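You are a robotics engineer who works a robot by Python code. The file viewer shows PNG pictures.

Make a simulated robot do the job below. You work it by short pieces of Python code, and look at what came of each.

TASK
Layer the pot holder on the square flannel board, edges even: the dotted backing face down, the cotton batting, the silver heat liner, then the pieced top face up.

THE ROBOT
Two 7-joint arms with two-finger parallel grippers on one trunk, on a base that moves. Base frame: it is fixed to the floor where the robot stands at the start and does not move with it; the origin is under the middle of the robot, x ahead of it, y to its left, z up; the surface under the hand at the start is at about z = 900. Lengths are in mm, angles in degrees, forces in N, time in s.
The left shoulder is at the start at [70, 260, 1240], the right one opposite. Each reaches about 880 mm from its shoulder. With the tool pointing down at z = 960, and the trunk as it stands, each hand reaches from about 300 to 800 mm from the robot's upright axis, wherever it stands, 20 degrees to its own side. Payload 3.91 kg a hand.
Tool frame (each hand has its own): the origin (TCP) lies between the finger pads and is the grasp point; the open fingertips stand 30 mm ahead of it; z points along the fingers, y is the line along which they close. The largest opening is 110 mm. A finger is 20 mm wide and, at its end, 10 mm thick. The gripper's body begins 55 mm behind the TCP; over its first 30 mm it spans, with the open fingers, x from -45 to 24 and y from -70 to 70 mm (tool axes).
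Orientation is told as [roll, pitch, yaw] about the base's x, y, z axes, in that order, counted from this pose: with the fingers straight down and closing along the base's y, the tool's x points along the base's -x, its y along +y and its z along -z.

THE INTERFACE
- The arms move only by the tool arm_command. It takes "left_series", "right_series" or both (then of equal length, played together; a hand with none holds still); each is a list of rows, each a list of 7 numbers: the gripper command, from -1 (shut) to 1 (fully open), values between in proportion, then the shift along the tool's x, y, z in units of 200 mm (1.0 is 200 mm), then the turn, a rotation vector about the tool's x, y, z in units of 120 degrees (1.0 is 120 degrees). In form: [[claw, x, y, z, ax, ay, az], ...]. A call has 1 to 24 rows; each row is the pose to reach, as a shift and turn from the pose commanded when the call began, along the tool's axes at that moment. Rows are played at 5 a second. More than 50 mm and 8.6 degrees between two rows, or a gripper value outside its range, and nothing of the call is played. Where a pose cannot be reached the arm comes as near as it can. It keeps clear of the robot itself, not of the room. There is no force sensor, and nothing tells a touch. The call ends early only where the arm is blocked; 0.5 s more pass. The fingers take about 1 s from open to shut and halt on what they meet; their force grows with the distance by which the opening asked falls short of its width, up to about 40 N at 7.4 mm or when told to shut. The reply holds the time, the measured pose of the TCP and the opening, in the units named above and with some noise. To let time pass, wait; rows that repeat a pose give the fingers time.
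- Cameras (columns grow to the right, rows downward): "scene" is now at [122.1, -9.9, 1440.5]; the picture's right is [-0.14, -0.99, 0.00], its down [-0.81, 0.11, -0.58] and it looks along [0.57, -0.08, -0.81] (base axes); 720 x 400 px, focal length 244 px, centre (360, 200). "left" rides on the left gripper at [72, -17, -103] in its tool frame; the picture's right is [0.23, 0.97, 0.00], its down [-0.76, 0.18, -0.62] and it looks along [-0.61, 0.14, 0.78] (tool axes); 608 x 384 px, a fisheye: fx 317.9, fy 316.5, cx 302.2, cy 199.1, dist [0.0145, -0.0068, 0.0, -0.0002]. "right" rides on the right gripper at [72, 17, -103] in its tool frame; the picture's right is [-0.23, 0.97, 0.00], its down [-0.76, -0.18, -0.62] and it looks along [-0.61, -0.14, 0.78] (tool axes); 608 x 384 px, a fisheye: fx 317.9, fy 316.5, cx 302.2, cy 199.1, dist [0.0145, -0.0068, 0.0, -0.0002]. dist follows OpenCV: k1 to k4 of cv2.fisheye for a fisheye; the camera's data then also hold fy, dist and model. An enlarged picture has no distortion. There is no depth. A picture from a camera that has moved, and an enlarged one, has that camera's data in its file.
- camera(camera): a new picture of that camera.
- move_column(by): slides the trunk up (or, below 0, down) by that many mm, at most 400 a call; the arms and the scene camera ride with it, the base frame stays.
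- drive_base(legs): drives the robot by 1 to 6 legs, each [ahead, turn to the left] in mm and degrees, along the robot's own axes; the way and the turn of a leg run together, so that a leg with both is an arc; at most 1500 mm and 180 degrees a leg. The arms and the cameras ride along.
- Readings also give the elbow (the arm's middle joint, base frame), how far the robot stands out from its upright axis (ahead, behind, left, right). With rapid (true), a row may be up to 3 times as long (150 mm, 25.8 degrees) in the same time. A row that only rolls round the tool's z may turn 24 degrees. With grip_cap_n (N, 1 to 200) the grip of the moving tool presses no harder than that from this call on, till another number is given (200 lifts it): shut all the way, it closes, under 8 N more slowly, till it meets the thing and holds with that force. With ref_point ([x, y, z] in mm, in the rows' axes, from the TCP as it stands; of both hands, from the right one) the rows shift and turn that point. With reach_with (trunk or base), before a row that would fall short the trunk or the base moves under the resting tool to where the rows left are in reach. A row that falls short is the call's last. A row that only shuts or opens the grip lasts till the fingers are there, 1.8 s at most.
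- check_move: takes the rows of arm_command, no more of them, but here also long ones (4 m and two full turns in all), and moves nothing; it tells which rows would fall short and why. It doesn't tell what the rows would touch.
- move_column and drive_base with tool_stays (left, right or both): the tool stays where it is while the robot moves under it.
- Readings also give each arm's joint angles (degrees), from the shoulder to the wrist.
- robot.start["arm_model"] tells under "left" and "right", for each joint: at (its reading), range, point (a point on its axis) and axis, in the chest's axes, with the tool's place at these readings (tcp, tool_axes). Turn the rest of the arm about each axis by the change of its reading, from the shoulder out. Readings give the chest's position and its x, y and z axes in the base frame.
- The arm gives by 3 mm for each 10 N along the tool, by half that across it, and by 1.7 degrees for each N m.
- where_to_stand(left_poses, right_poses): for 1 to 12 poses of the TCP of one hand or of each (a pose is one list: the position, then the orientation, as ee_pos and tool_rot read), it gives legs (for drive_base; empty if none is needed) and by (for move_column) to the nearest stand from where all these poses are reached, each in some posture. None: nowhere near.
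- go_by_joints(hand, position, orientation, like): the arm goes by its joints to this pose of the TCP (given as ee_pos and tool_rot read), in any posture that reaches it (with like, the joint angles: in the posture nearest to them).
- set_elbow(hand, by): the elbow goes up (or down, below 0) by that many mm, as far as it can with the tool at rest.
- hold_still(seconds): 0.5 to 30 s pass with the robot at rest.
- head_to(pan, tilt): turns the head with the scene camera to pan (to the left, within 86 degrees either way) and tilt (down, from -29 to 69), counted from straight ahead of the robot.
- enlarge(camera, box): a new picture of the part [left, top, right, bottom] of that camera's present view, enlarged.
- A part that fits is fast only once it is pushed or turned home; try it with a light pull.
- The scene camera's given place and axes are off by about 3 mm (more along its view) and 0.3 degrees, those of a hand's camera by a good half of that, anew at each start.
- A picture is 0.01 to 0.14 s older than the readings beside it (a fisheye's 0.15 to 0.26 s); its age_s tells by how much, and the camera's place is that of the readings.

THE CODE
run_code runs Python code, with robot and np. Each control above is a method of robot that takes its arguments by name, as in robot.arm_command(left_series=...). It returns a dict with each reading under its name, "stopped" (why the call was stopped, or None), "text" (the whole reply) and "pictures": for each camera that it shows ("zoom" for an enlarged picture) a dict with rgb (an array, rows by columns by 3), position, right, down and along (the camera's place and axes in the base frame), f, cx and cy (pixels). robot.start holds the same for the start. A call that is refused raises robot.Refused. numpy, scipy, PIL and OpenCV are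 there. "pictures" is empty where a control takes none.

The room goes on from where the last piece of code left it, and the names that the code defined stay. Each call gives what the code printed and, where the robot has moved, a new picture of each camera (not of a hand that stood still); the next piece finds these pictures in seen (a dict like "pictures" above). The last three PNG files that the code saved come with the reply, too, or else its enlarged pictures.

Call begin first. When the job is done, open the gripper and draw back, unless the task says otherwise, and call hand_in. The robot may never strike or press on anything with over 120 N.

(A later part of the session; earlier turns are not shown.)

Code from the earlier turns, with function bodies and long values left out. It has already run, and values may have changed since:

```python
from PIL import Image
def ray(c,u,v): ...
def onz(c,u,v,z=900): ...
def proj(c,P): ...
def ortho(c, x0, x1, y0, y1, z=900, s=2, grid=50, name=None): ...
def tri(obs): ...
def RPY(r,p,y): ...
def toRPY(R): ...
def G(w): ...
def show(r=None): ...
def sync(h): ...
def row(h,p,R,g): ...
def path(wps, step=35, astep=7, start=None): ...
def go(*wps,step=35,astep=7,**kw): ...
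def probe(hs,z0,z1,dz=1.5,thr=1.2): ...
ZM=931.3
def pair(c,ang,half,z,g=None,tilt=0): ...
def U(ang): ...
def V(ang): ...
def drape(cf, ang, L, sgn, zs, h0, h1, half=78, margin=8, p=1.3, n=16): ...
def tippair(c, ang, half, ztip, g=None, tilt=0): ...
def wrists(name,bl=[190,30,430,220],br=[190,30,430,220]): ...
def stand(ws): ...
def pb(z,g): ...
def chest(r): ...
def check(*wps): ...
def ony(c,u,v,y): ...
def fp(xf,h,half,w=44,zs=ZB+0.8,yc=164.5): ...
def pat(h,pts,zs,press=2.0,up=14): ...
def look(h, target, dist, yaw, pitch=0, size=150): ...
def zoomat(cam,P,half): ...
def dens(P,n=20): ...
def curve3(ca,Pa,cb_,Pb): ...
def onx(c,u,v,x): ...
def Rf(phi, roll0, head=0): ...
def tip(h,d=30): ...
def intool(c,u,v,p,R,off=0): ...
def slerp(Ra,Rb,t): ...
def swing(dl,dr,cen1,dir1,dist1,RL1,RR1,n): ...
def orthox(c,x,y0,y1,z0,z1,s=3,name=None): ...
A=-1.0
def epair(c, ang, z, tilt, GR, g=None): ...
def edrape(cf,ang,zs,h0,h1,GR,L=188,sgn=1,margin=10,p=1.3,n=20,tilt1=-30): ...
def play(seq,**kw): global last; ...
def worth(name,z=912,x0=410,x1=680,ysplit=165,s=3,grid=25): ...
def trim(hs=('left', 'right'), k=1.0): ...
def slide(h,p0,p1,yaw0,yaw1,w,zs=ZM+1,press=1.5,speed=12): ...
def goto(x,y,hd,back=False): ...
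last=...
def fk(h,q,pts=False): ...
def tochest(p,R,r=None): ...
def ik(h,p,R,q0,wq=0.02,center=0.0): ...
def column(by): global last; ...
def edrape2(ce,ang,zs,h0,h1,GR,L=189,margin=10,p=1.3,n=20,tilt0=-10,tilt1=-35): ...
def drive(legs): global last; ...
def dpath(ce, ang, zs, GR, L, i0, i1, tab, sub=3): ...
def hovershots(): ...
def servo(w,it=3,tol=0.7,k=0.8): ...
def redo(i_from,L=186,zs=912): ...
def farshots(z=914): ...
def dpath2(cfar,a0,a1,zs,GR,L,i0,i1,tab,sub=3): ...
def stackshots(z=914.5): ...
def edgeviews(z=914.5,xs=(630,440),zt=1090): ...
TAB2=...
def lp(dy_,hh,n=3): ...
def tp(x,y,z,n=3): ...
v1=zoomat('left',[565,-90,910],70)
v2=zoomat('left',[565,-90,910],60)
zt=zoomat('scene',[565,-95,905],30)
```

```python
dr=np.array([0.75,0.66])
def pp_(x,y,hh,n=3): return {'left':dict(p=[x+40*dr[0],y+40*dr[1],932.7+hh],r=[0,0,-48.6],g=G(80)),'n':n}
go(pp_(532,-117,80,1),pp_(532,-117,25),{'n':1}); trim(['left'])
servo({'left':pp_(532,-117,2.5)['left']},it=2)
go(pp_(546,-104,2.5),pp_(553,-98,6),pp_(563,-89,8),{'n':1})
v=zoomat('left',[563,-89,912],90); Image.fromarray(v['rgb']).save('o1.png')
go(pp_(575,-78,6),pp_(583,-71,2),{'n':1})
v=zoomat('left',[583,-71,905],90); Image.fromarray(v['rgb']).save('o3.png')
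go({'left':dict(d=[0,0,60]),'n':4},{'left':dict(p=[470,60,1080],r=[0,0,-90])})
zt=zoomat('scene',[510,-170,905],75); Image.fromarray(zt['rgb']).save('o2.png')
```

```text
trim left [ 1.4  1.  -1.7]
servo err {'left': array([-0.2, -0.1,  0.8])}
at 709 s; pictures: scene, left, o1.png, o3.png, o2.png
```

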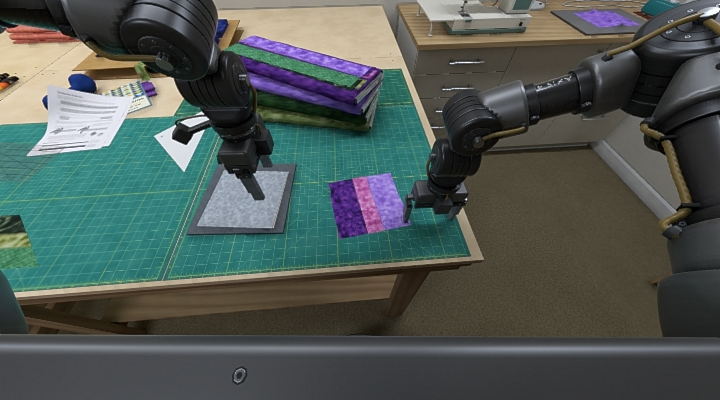

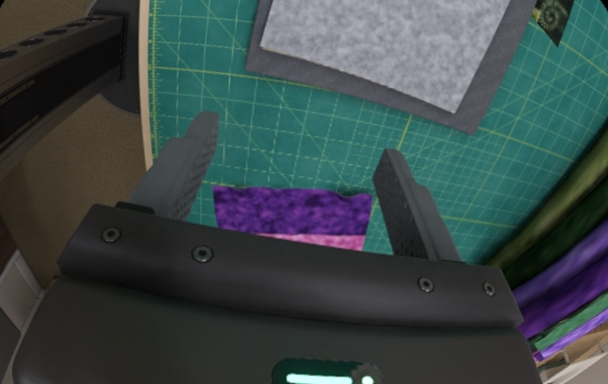

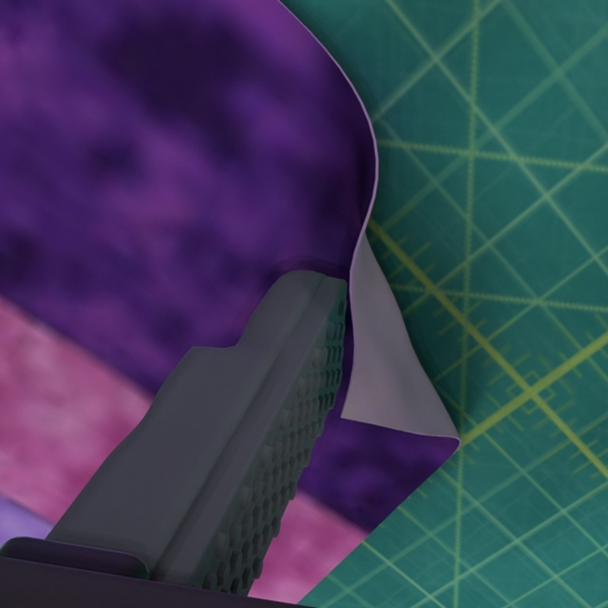

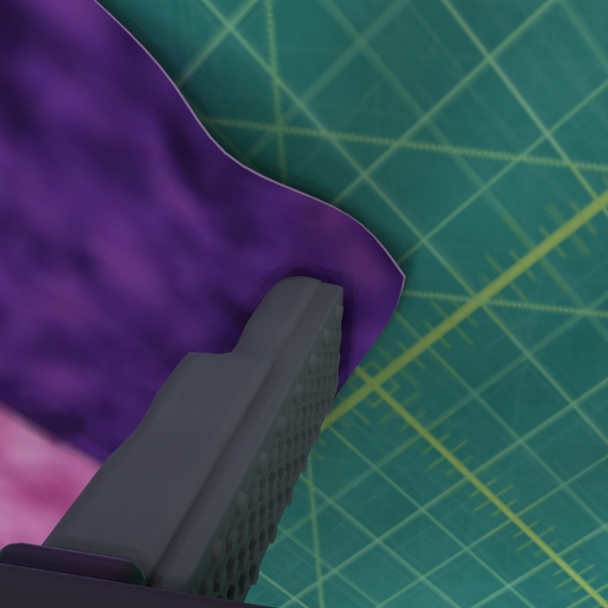

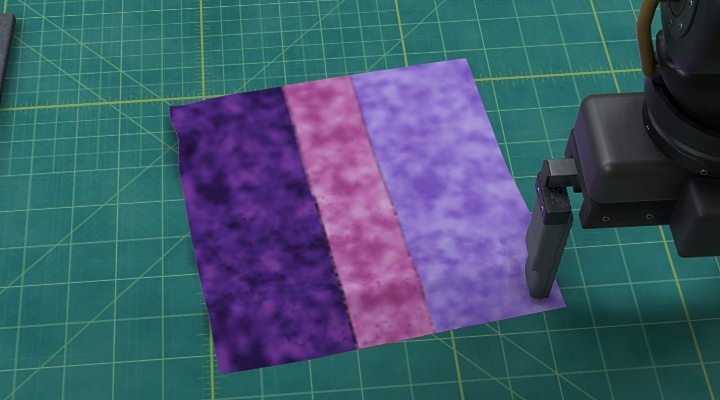

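```python
go({'right':dict(d=[0,0,15]),'n':3},{'right':dict(p=[470,-380,1050],r=[0,0,120])},{'right':dict(p=[510,-270,1010],r=[0,-20,90])},{'n':2})
v1=zoomat('right',[510,-190,903],160)
go({'right':dict(p=[450,-420,1060],r=[0,0,90])},{'left':dict(p=[500,-70,1010],r=[0,-20,-90],g=1)},{'n':2})
v2=zoomat('left',[500,-130,903],160); Image.fromarray(np.hstack([v1['rgb'],v2['rgb']])).save('o1.png')
go({'left':dict(p=[470,90,1080],r=[0,0,-90])})
zt=zoomat('scene',[510,-170,905],80); ortho(zt,380,640,-300,-40,z=902.3,s=3.2,grid=20,name='o2.png')
```

```text
at 717 s; pictures: scene, right, left, o1.png, o2.png
```

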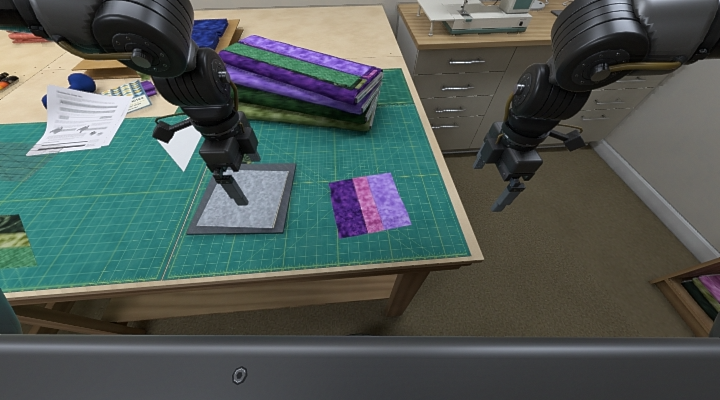

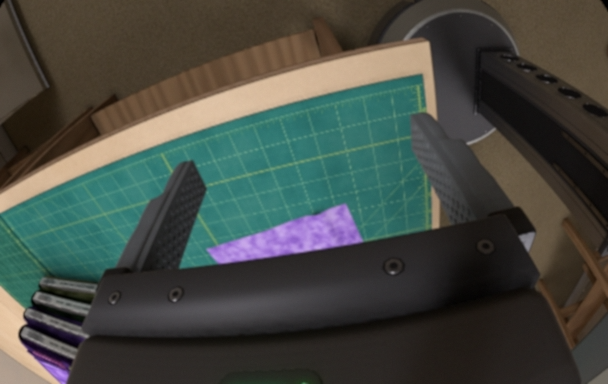

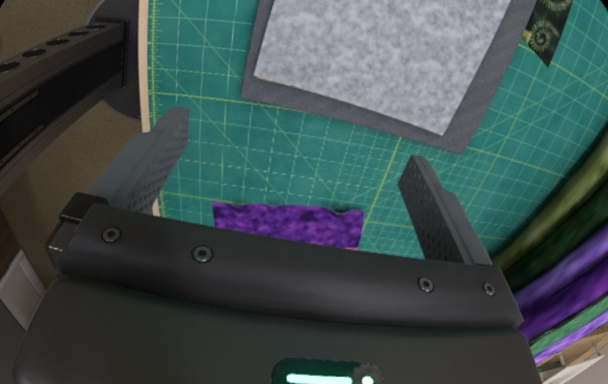

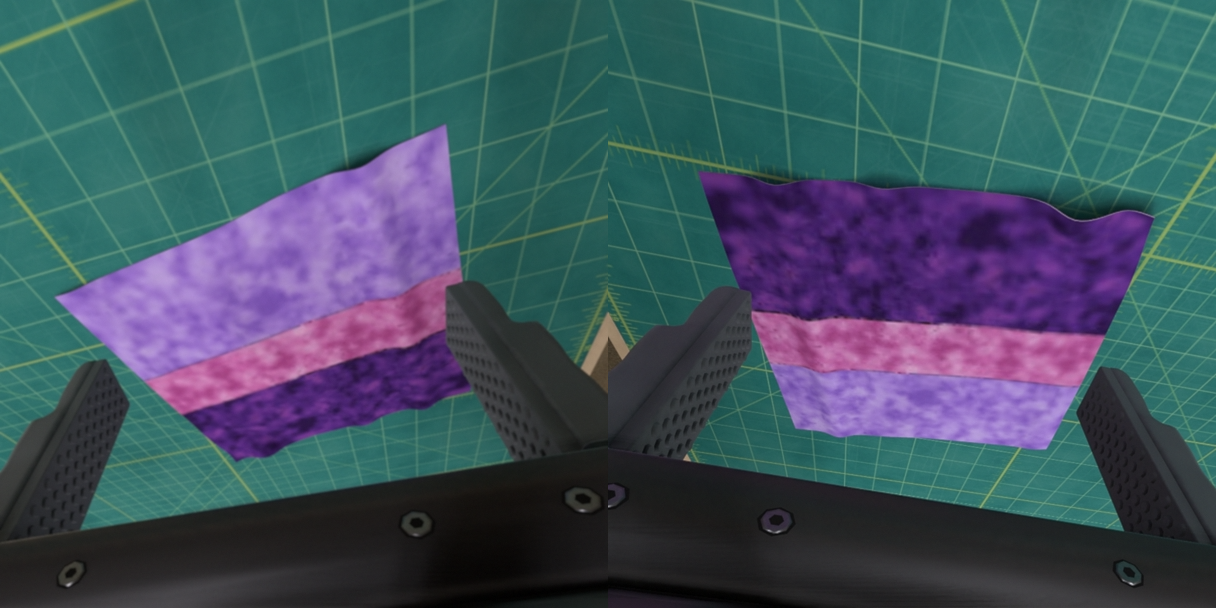

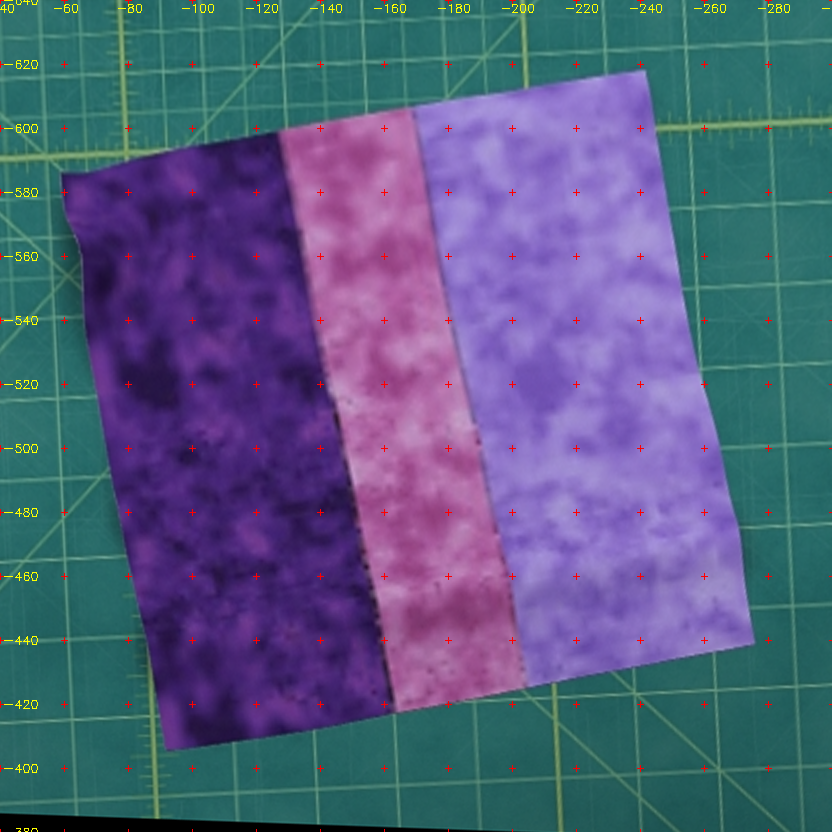

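```python
print(TAB2)
show()
r=robot.camera(camera='scene')
```

```text
[(0, 186, 10), (13, 184, 10), (30, 179.5, 8), (50, 170.5, 4), (73, 155, 0), (98, 131, -4), (121, 103, -8), (142, 74, -12), (159, 50, -16), (170, 35, -18), (178, 24, -19)]
left pos [469.9, 90.4, 1079.7] rot [0.2, 0.3, -89.8] w 109.9 | cmd [ 470.   90. 1080.] [  0.   0. -90.] | q [123.1, 33.3, -116.5, 121.4, -70.0, 19.4, 87.6]
right pos [449.6, -419.2, 1059.5] rot [-0.2, 0.0, 90.0] w 108.0 | cmd [ 450. -420. 1060.] [ 0.  0. 90.] | q [119.7, 39.4, -115.9, 121.7, -72.8, 15.9, 77.3]
t 717.1 stopped None
at 717 s; pictures: none, as the robot has not moved
```

```python
print(A, ZM)
c=robot.camera(camera='scene')['pictures']['scene']
Image.fromarray(c['rgb']).save('o1.png')
zt=zoomat('scene',[510,-165,903],80); Image.fromarray(zt['rgb']).save('o2.png')
ortho(zt,340,680,-330,0,z=903,s=2.6,name='o3.png');
```

```text
-1.0 931.3
at 717 s; pictures: o1.png, o2.png, o3.png
```

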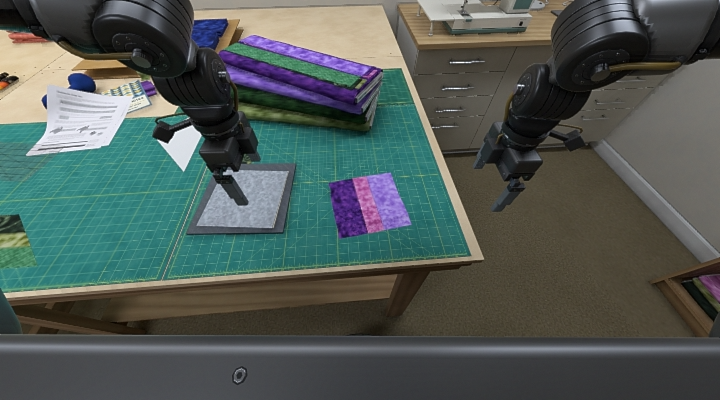

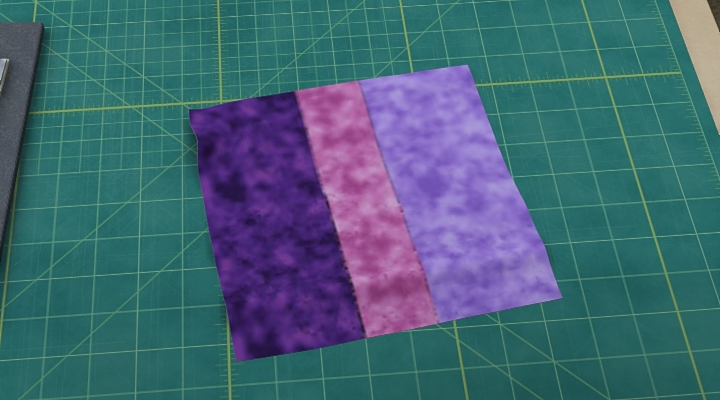

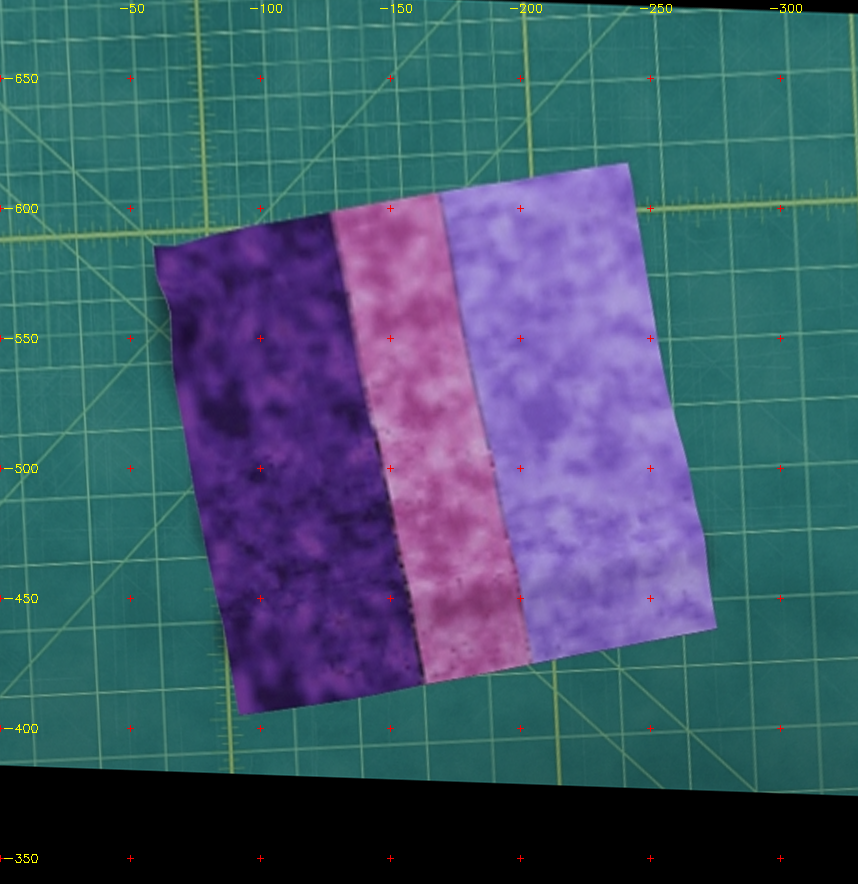

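```python
go({'left':dict(p=[500,-20,1000],r=[0,0,-90]),'right':dict(p=[520,-320,1000],r=[0,0,90])},{'n':2})
a=zoomat('left',[500,-110,903],130); b=zoomat('right',[520,-230,903],130)
Image.fromarray(a['rgb']).save('o1.png'); Image.fromarray(b['rgb']).save('o2.png')
print(a['position'],b['position'])
```

```text
[ 481.7   48.8 1103.4] [ 504.3 -390.8 1100.6]
at 719 s; pictures: scene, right, left, o1.png, o2.png
```

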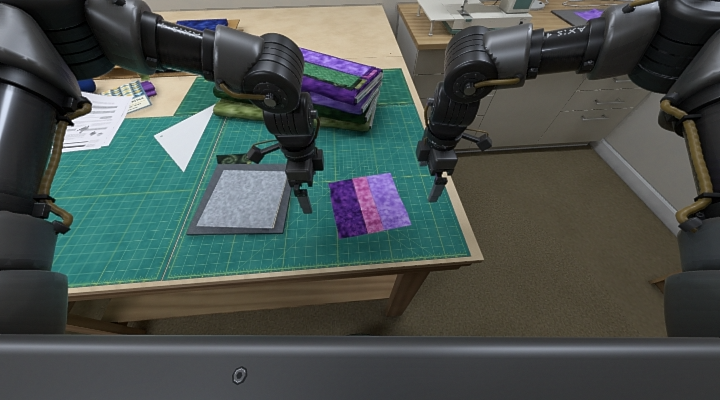

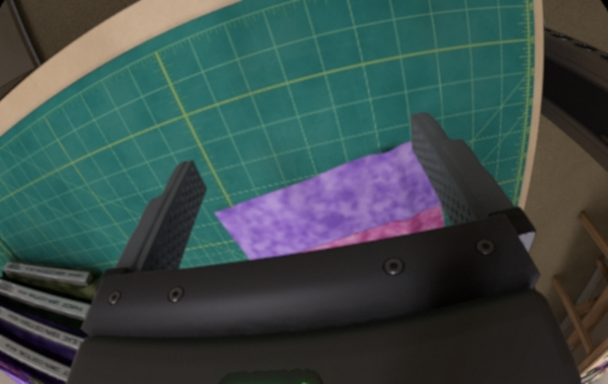

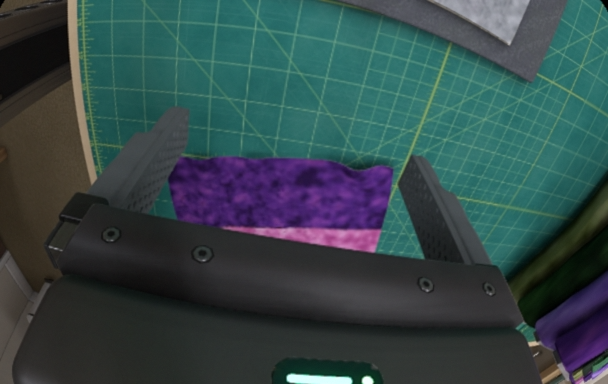

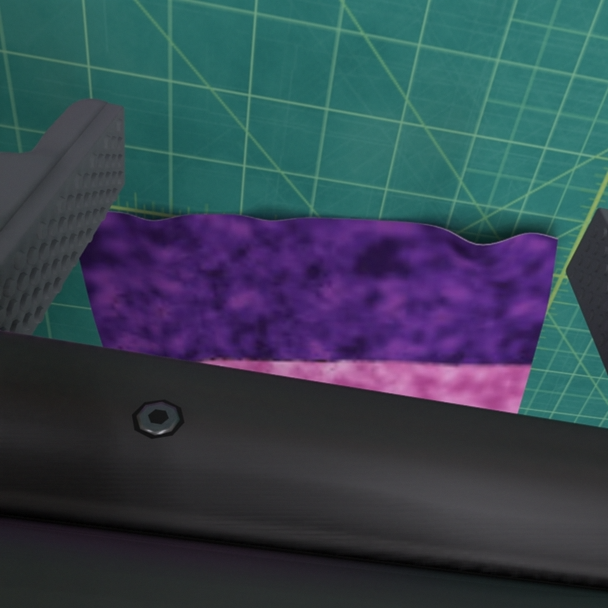

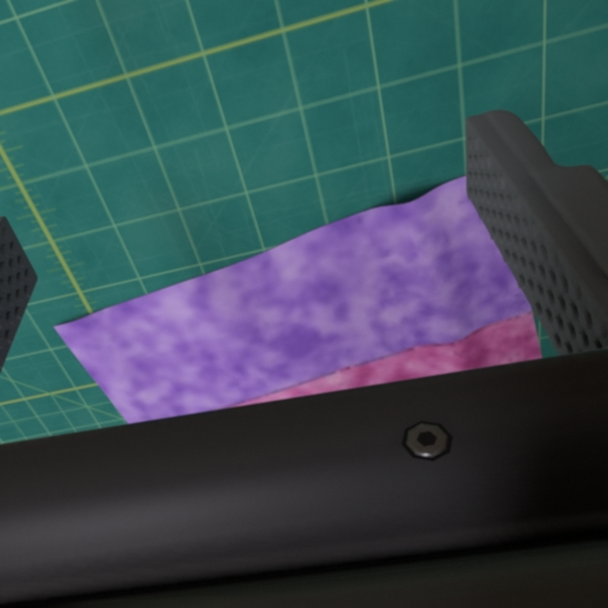

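```python
A=10.
go({'right':dict(p=[480,-420,1060])})
trim(('left',))
pat('left',[(561,-74)],ZM+0.8,press=1.5,up=18)
go({'left':dict(p=[520,-20,1000],r=[0,0,-90],g=G(110))},{'n':4})
a=zoomat('left',[520,-90,903],110); Image.fromarray(a['rgb']).save('o1.png')
```

```text
trim left [-1.  -0.9  0.2]
left (561, -74) [562.4, -71.6, 932.3]
at 727 s; pictures: scene, right, left, o1.png
```

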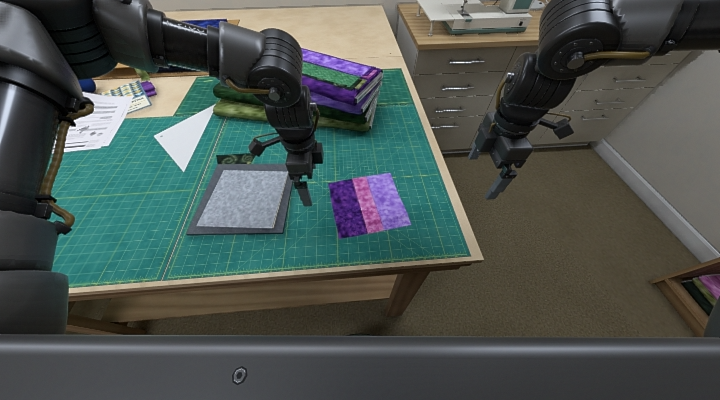

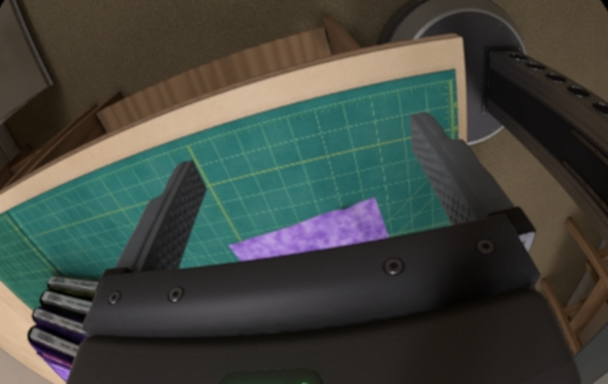

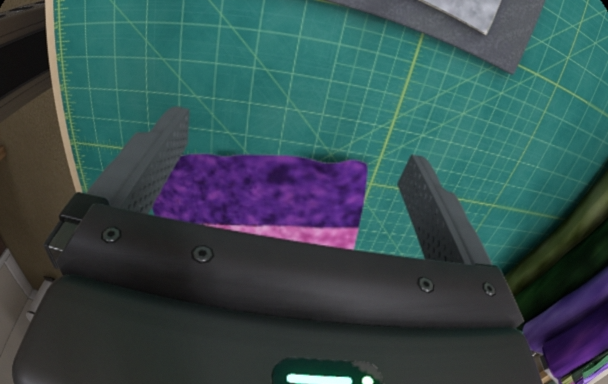

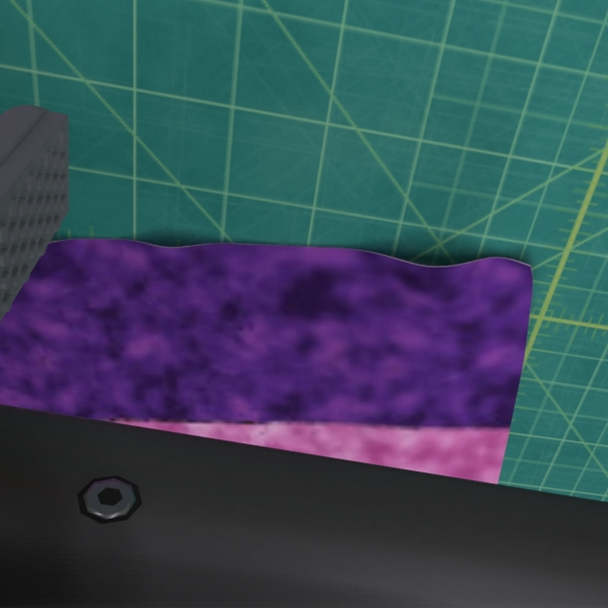

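```python
go({'left':dict(p=[470,120,1100])})
go({'right':dict(p=[470,-250,1060])})
print(check({'right':dict(p=[481,-173,1000],r=[0,0,135])},{'right':dict(p=[481,-173,1000],r=[0,0,190.3])},{'right':dict(p=[481,-173,932],r=[0,0,190.3])},{'right':dict(p=[363,-178,932],r=[0,0,182.2])},{'right':dict(p=[380,-178,980],r=[0,0,182.2])}))
zt=zoomat('scene',[510,-165,903],80); ortho(zt,340,680,-330,0,z=903,s=2.6,name='o3.png');
```

```text
every row is in reach
at 730 s; pictures: scene, right, left, o3.png
```

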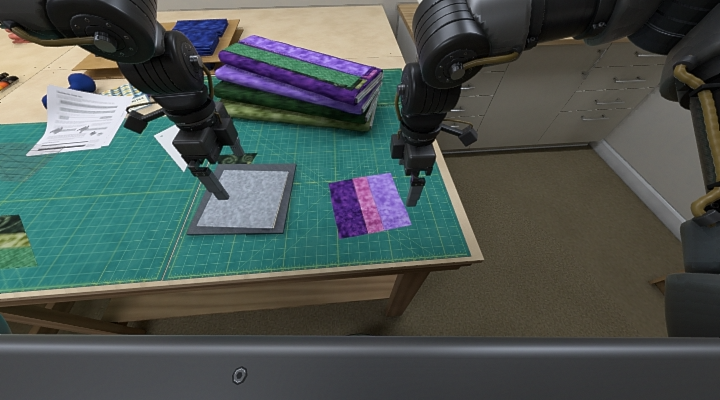

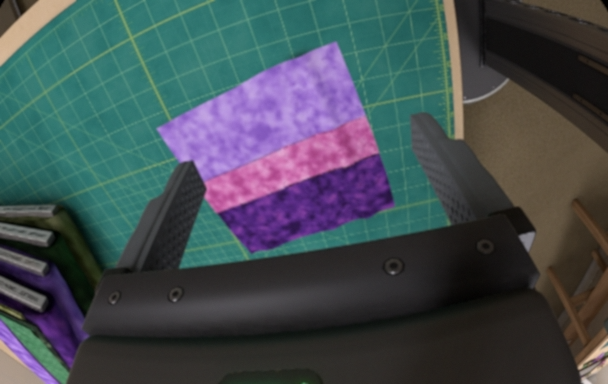

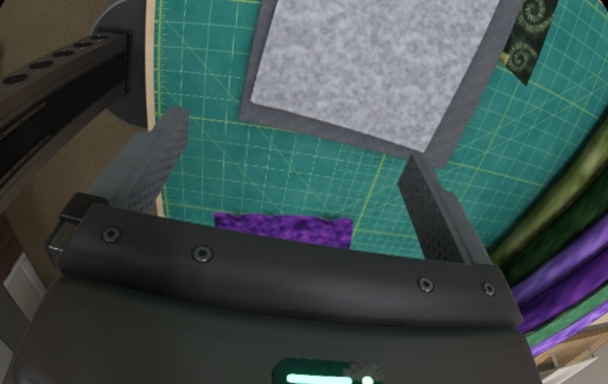

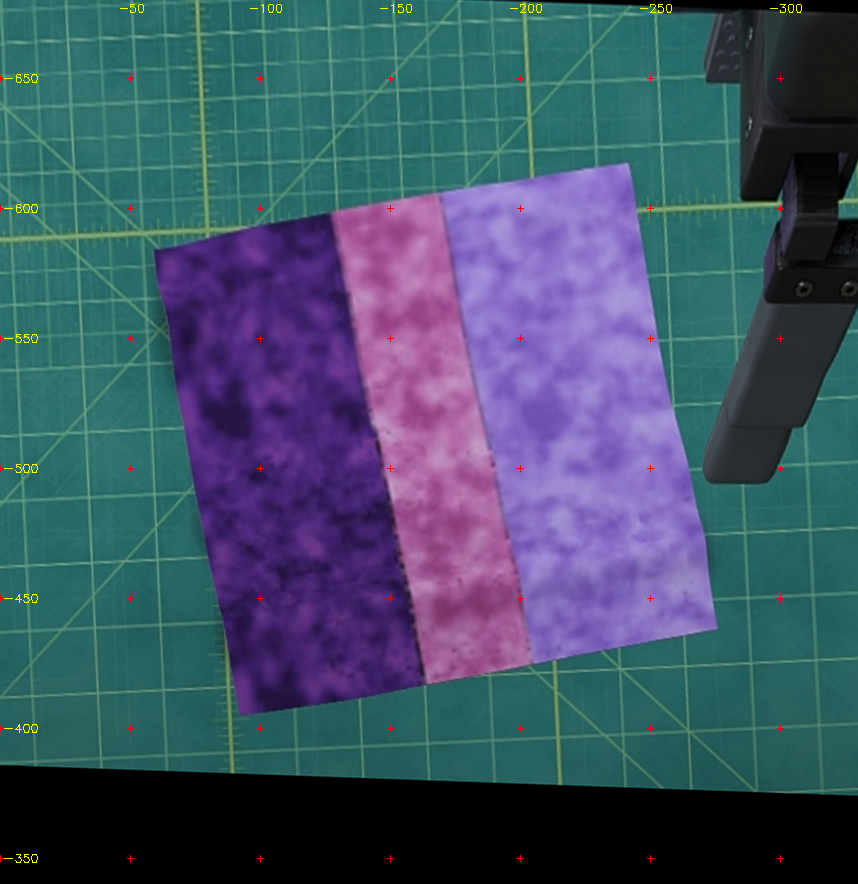

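```python
go({'right':dict(p=[481,-173,1020],r=[0,0,135],g=G(100))},{'right':dict(p=[481,-173,1000],r=[0,0,190.3])},{'n':2})
trim(('right',))
go({'right':dict(p=[481.3,-173,945]),'n':5},{'n':2})
print(last['right_ee_pos'],last['right_tool_rot'])
go({'right':dict(p=[481.3,-173,931.6]),'n':4},{'n':2})
print(last['right_ee_pos'],last['right_tool_rot'])
go({'right':dict(p=[420,-176,931.6],r=[0,0,182.2]),'step':8},{'n':2})
print(last['right_ee_pos'],last['right_tool_rot'])
zt=zoomat('scene',[450,-175,903],90); ortho(zt,290,630,-340,-10,z=903,s=2.6,name='o3.png');
```

```text
trim right [ 0.2  1.8 -0.6]
[479.7, -173.0, 943.5] [-0.1, -0.1, -169.9]
[481.9, -173.0, 934.0] [-0.1, 0.1, -169.9]
[421.9, -175.9, 932.8] [0.1, 0.1, -177.7]
at 740 s; pictures: scene, right, o3.png
```

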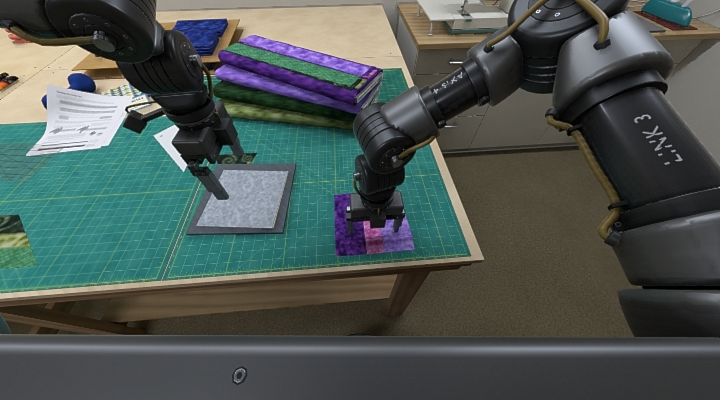

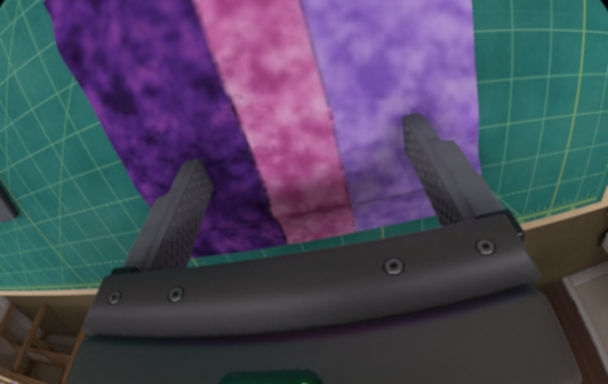

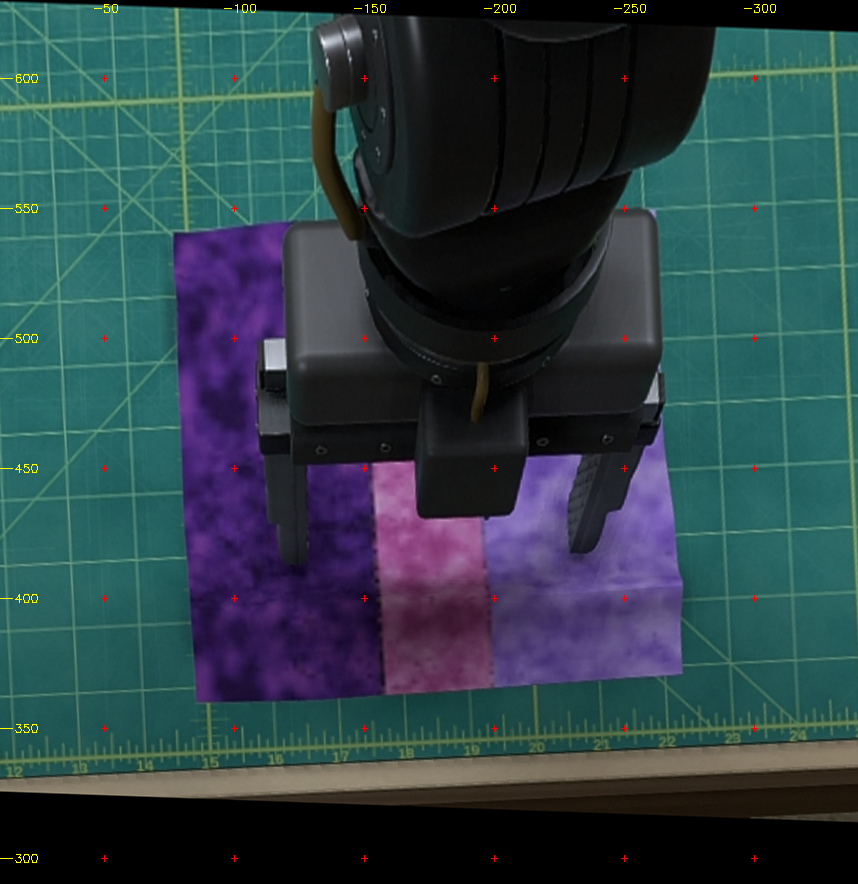

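```python
go({'right':dict(p=[390,-177,931.6],r=[0,0,181.7]),'step':6},{'n':2})
print(last['right_ee_pos'],last['right_tool_rot'])
go({'left':dict(p=[380,60,1080])},{'left':dict(p=[370,30,1000])},{'n':2})
a=zoomat('left',[370,-85,903],80); Image.fromarray(a['rgb']).save('o1.png')
zt=zoomat('scene',[400,-175,903],90); ortho(zt,260,600,-340,-10,z=903,s=2.6,name='o3.png');
```

```text
[392.9, -177.6, 933.8] [-0.1, 0.3, -178.2]
at 744 s; pictures: scene, right, left, o1.png, o3.png
```

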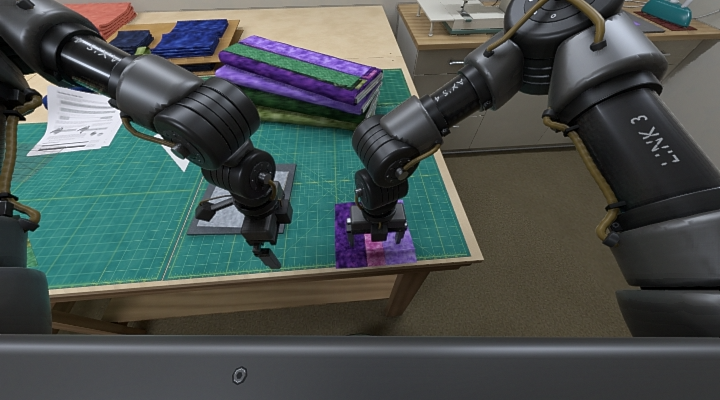

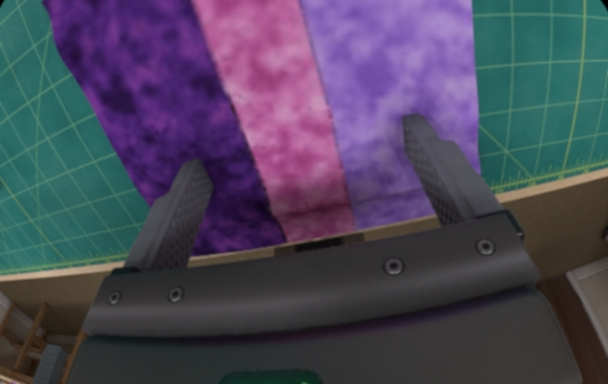

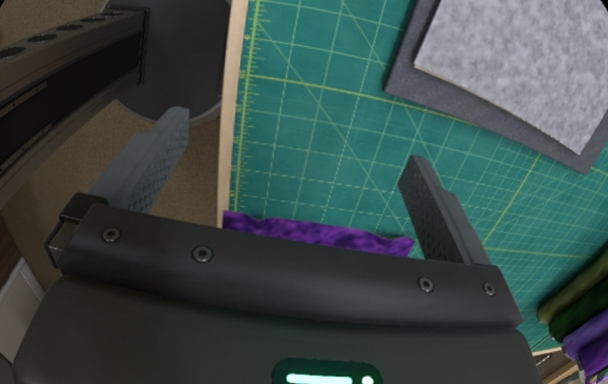

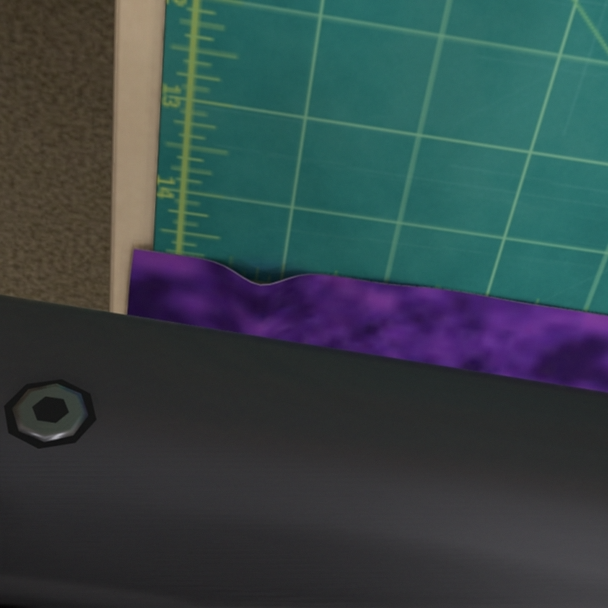

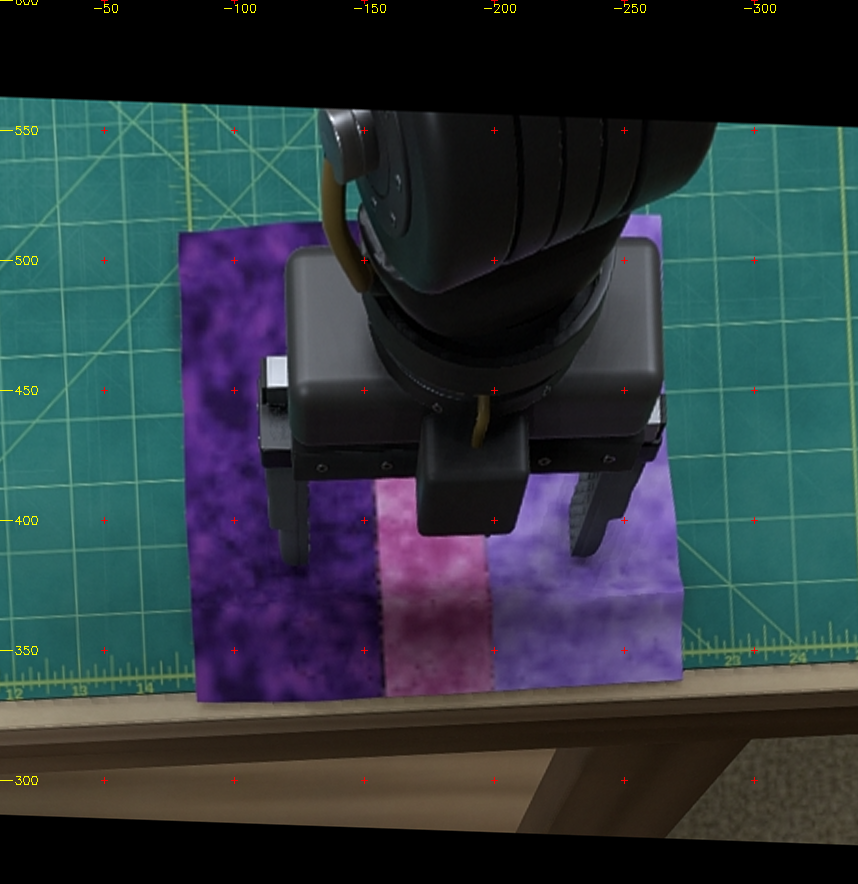

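```python
go({'left':dict(p=[400,100,1080])})
go({'right':dict(d=[2,0,14]),'n':3},{'right':dict(d=[4,0,20],g=G(74)),'n':3},{'n':2})
def pat2(h,pts,z,up=16):
    for p in pts:
        go({h:dict(p=[*p,z+up]),'n':2},{h:dict(p=[*p,z+5]),'n':2},{h:dict(p=[*p,z]),'n':2},{'n':2})
        print(h,p,last[h+'_ee_pos'])
        go({h:dict(p=[*p,z+up]),'n':2})
# two fingertips at +-42 from the TCP
pat2('right',[(364.5,-137),(365,-164),(366,-192),(367,-220)],931.2)
go({'right':dict(p=[420,-260,1020],g=G(100))},{'right':dict(p=[440,-400,1060])},{'left':dict(p=[370,20,1000])},{'n':2})
a=zoomat('left',[370,-85,903],80); Image.fromarray(a['rgb']).save('o1.png')
zt=zoomat('scene',[400,-175,903],90); ortho(zt,260,600,-340,-10,z=903,s=2.6,name='o3.png');
```

```text
right (364.5, -137) [365.1, -136.9, 933.4]
right (365, -164) [365.9, -164.5, 934.5]
right (366, -192) [365.4, -191.9, 932.4]
right (367, -220) [366.9, -221.3, 932.8]
at 760 s; pictures: scene, right, left, o1.png, o3.png
```

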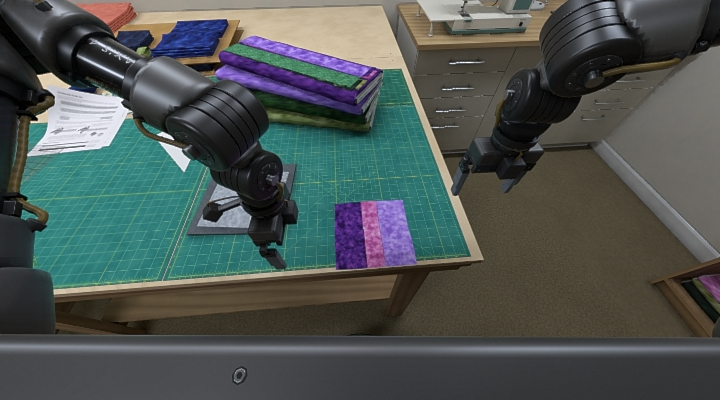

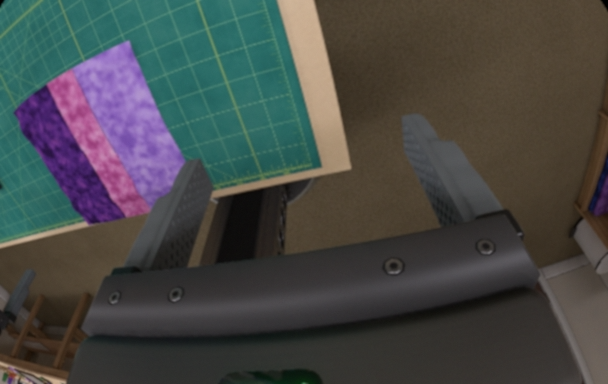

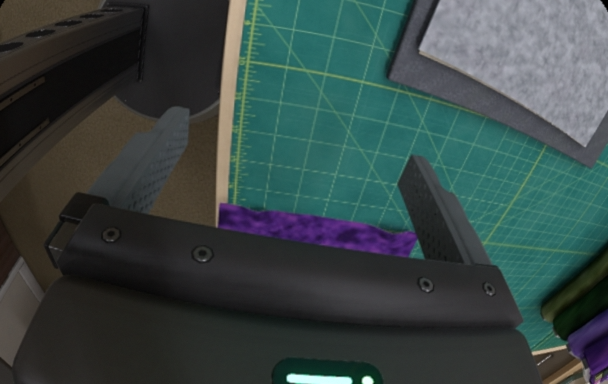

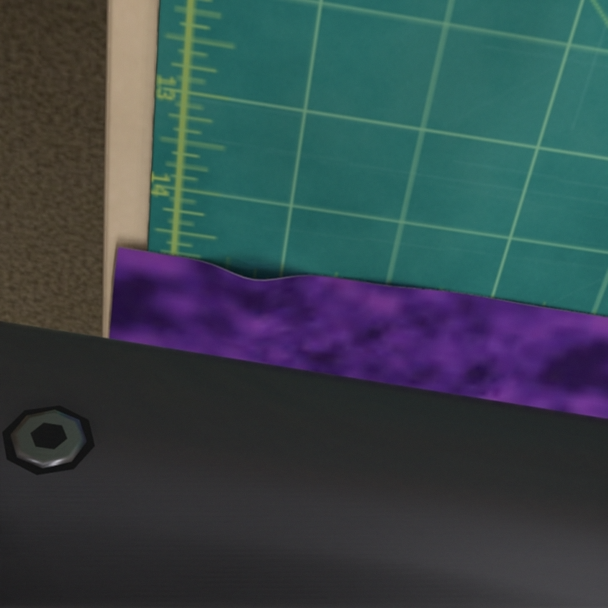

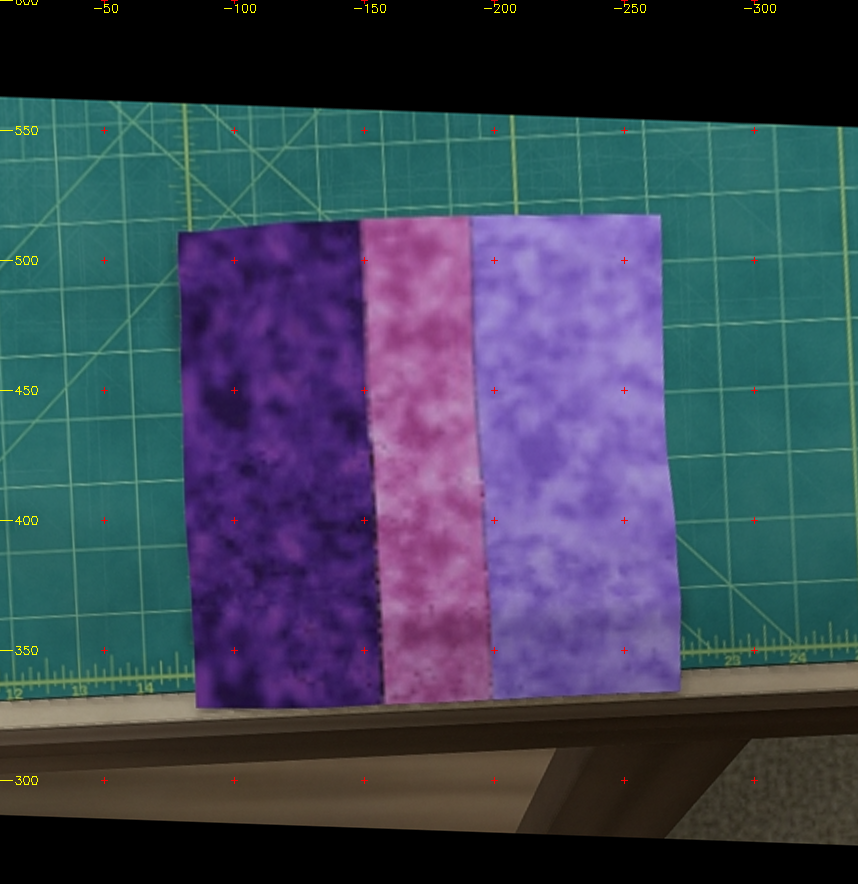

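```python
go({'left':dict(p=[400,100,1080])})
go({'right':dict(p=[420,-230,1010])},{'right':dict(p=[392,-177,965],r=[0,0,182.0])},{'right':dict(p=[392,-177,945]),'n':3},{'n':1})
go({'right':dict(p=[392,-177,931.6]),'n':4},{'n':2})
print(last['right_ee_pos'],last['right_tool_rot'])
go({'right':dict(p=[364.5,-178,931.6],r=[0,0,182.0]),'step':4},{'n':2})
print(last['right_ee_pos'],last['right_tool_rot'])
go({'left':dict(p=[340,20,1000])},{'n':2})
a=zoomat('left',[340,-85,903],80); Image.fromarray(a['rgb']).save('o1.png')
zt=zoomat('scene',[400,-175,903],90); ortho(zt,260,600,-340,-10,z=903,s=2.6,name='o3.png');
```

```text
[391.0, -176.6, 933.2] [0.0, 0.1, -178.2]
[366.2, -178.4, 932.7] [0.0, 0.2, -178.2]
at 769 s; pictures: scene, right, left, o1.png, o3.png
```

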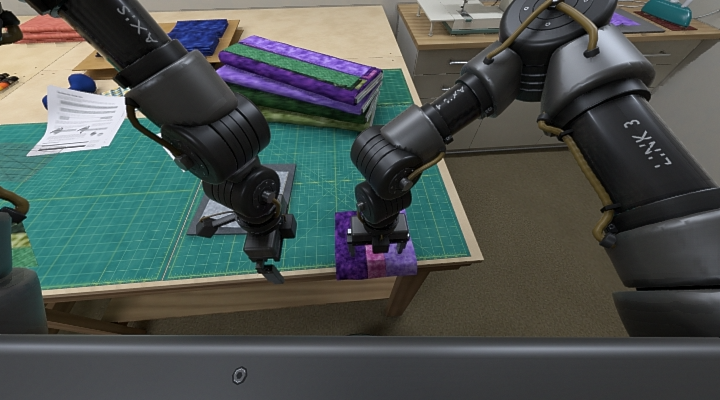

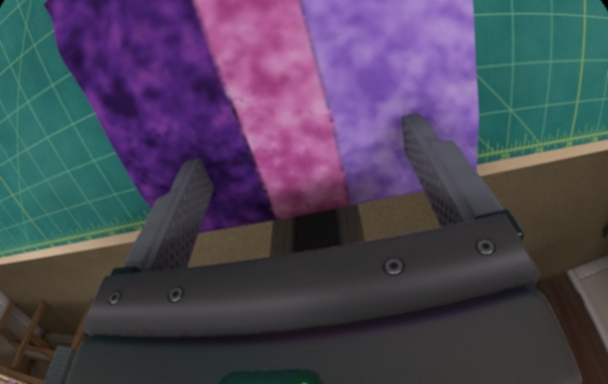

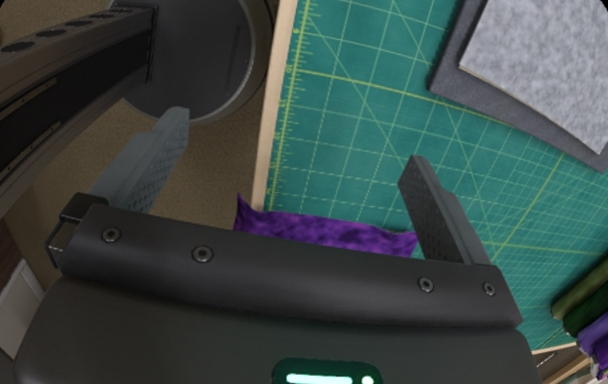

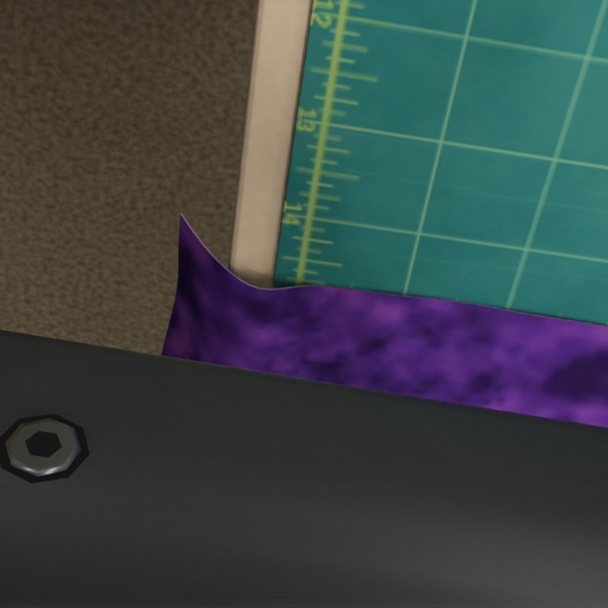

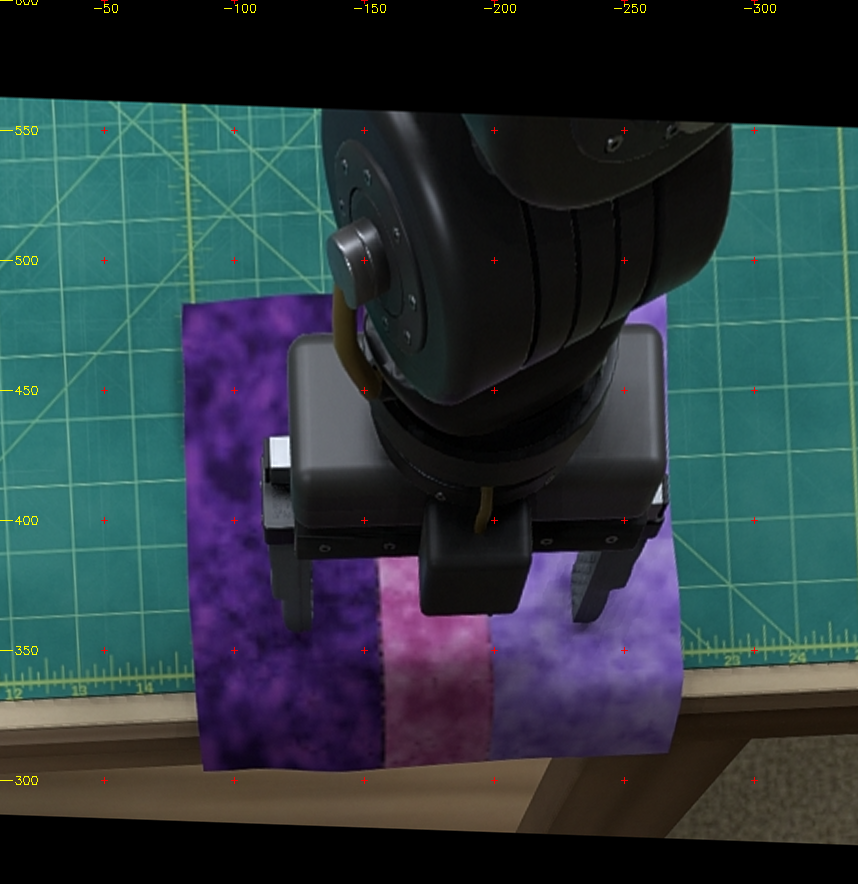

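```python
def sc(zt,x,y,z=903):
    u,v=proj(zt,np.array([x,y,z],float)); return (zt,u,v)
print(tri([(a,181,212),sc(zt,303.5,-88.5)]))
print('table edge',onz(a,230,270,900),onz(a,258,0,900),'mat',onz(a,274,286,901))
go({'right':dict(p=[370.5,-178,931.6]),'n':4},{'n':3})
print(last['right_ee_pos'],last['right_tool_rot'])
a=zoomat('left',[340,-85,903],80); Image.fromarray(a['rgb']).save('o1.png')
zt=zoomat('scene',[400,-175,903],90); ortho(zt,260,600,-340,-10,z=903,s=2.6,name='o3.png');
```

```text
(array([307.8, -85.6, 881.2]), [2.841803915639513, 2.8418039156395998])
table edge [319.7 -83.5 900. ] [315.8 -13.5 900. ] mat [330.5 -85.1 901. ]
[369.8, -177.3, 933.2] [-0.1, -0.2, -178.1]
at 771 s; pictures: scene, right, o1.png, o3.png
```

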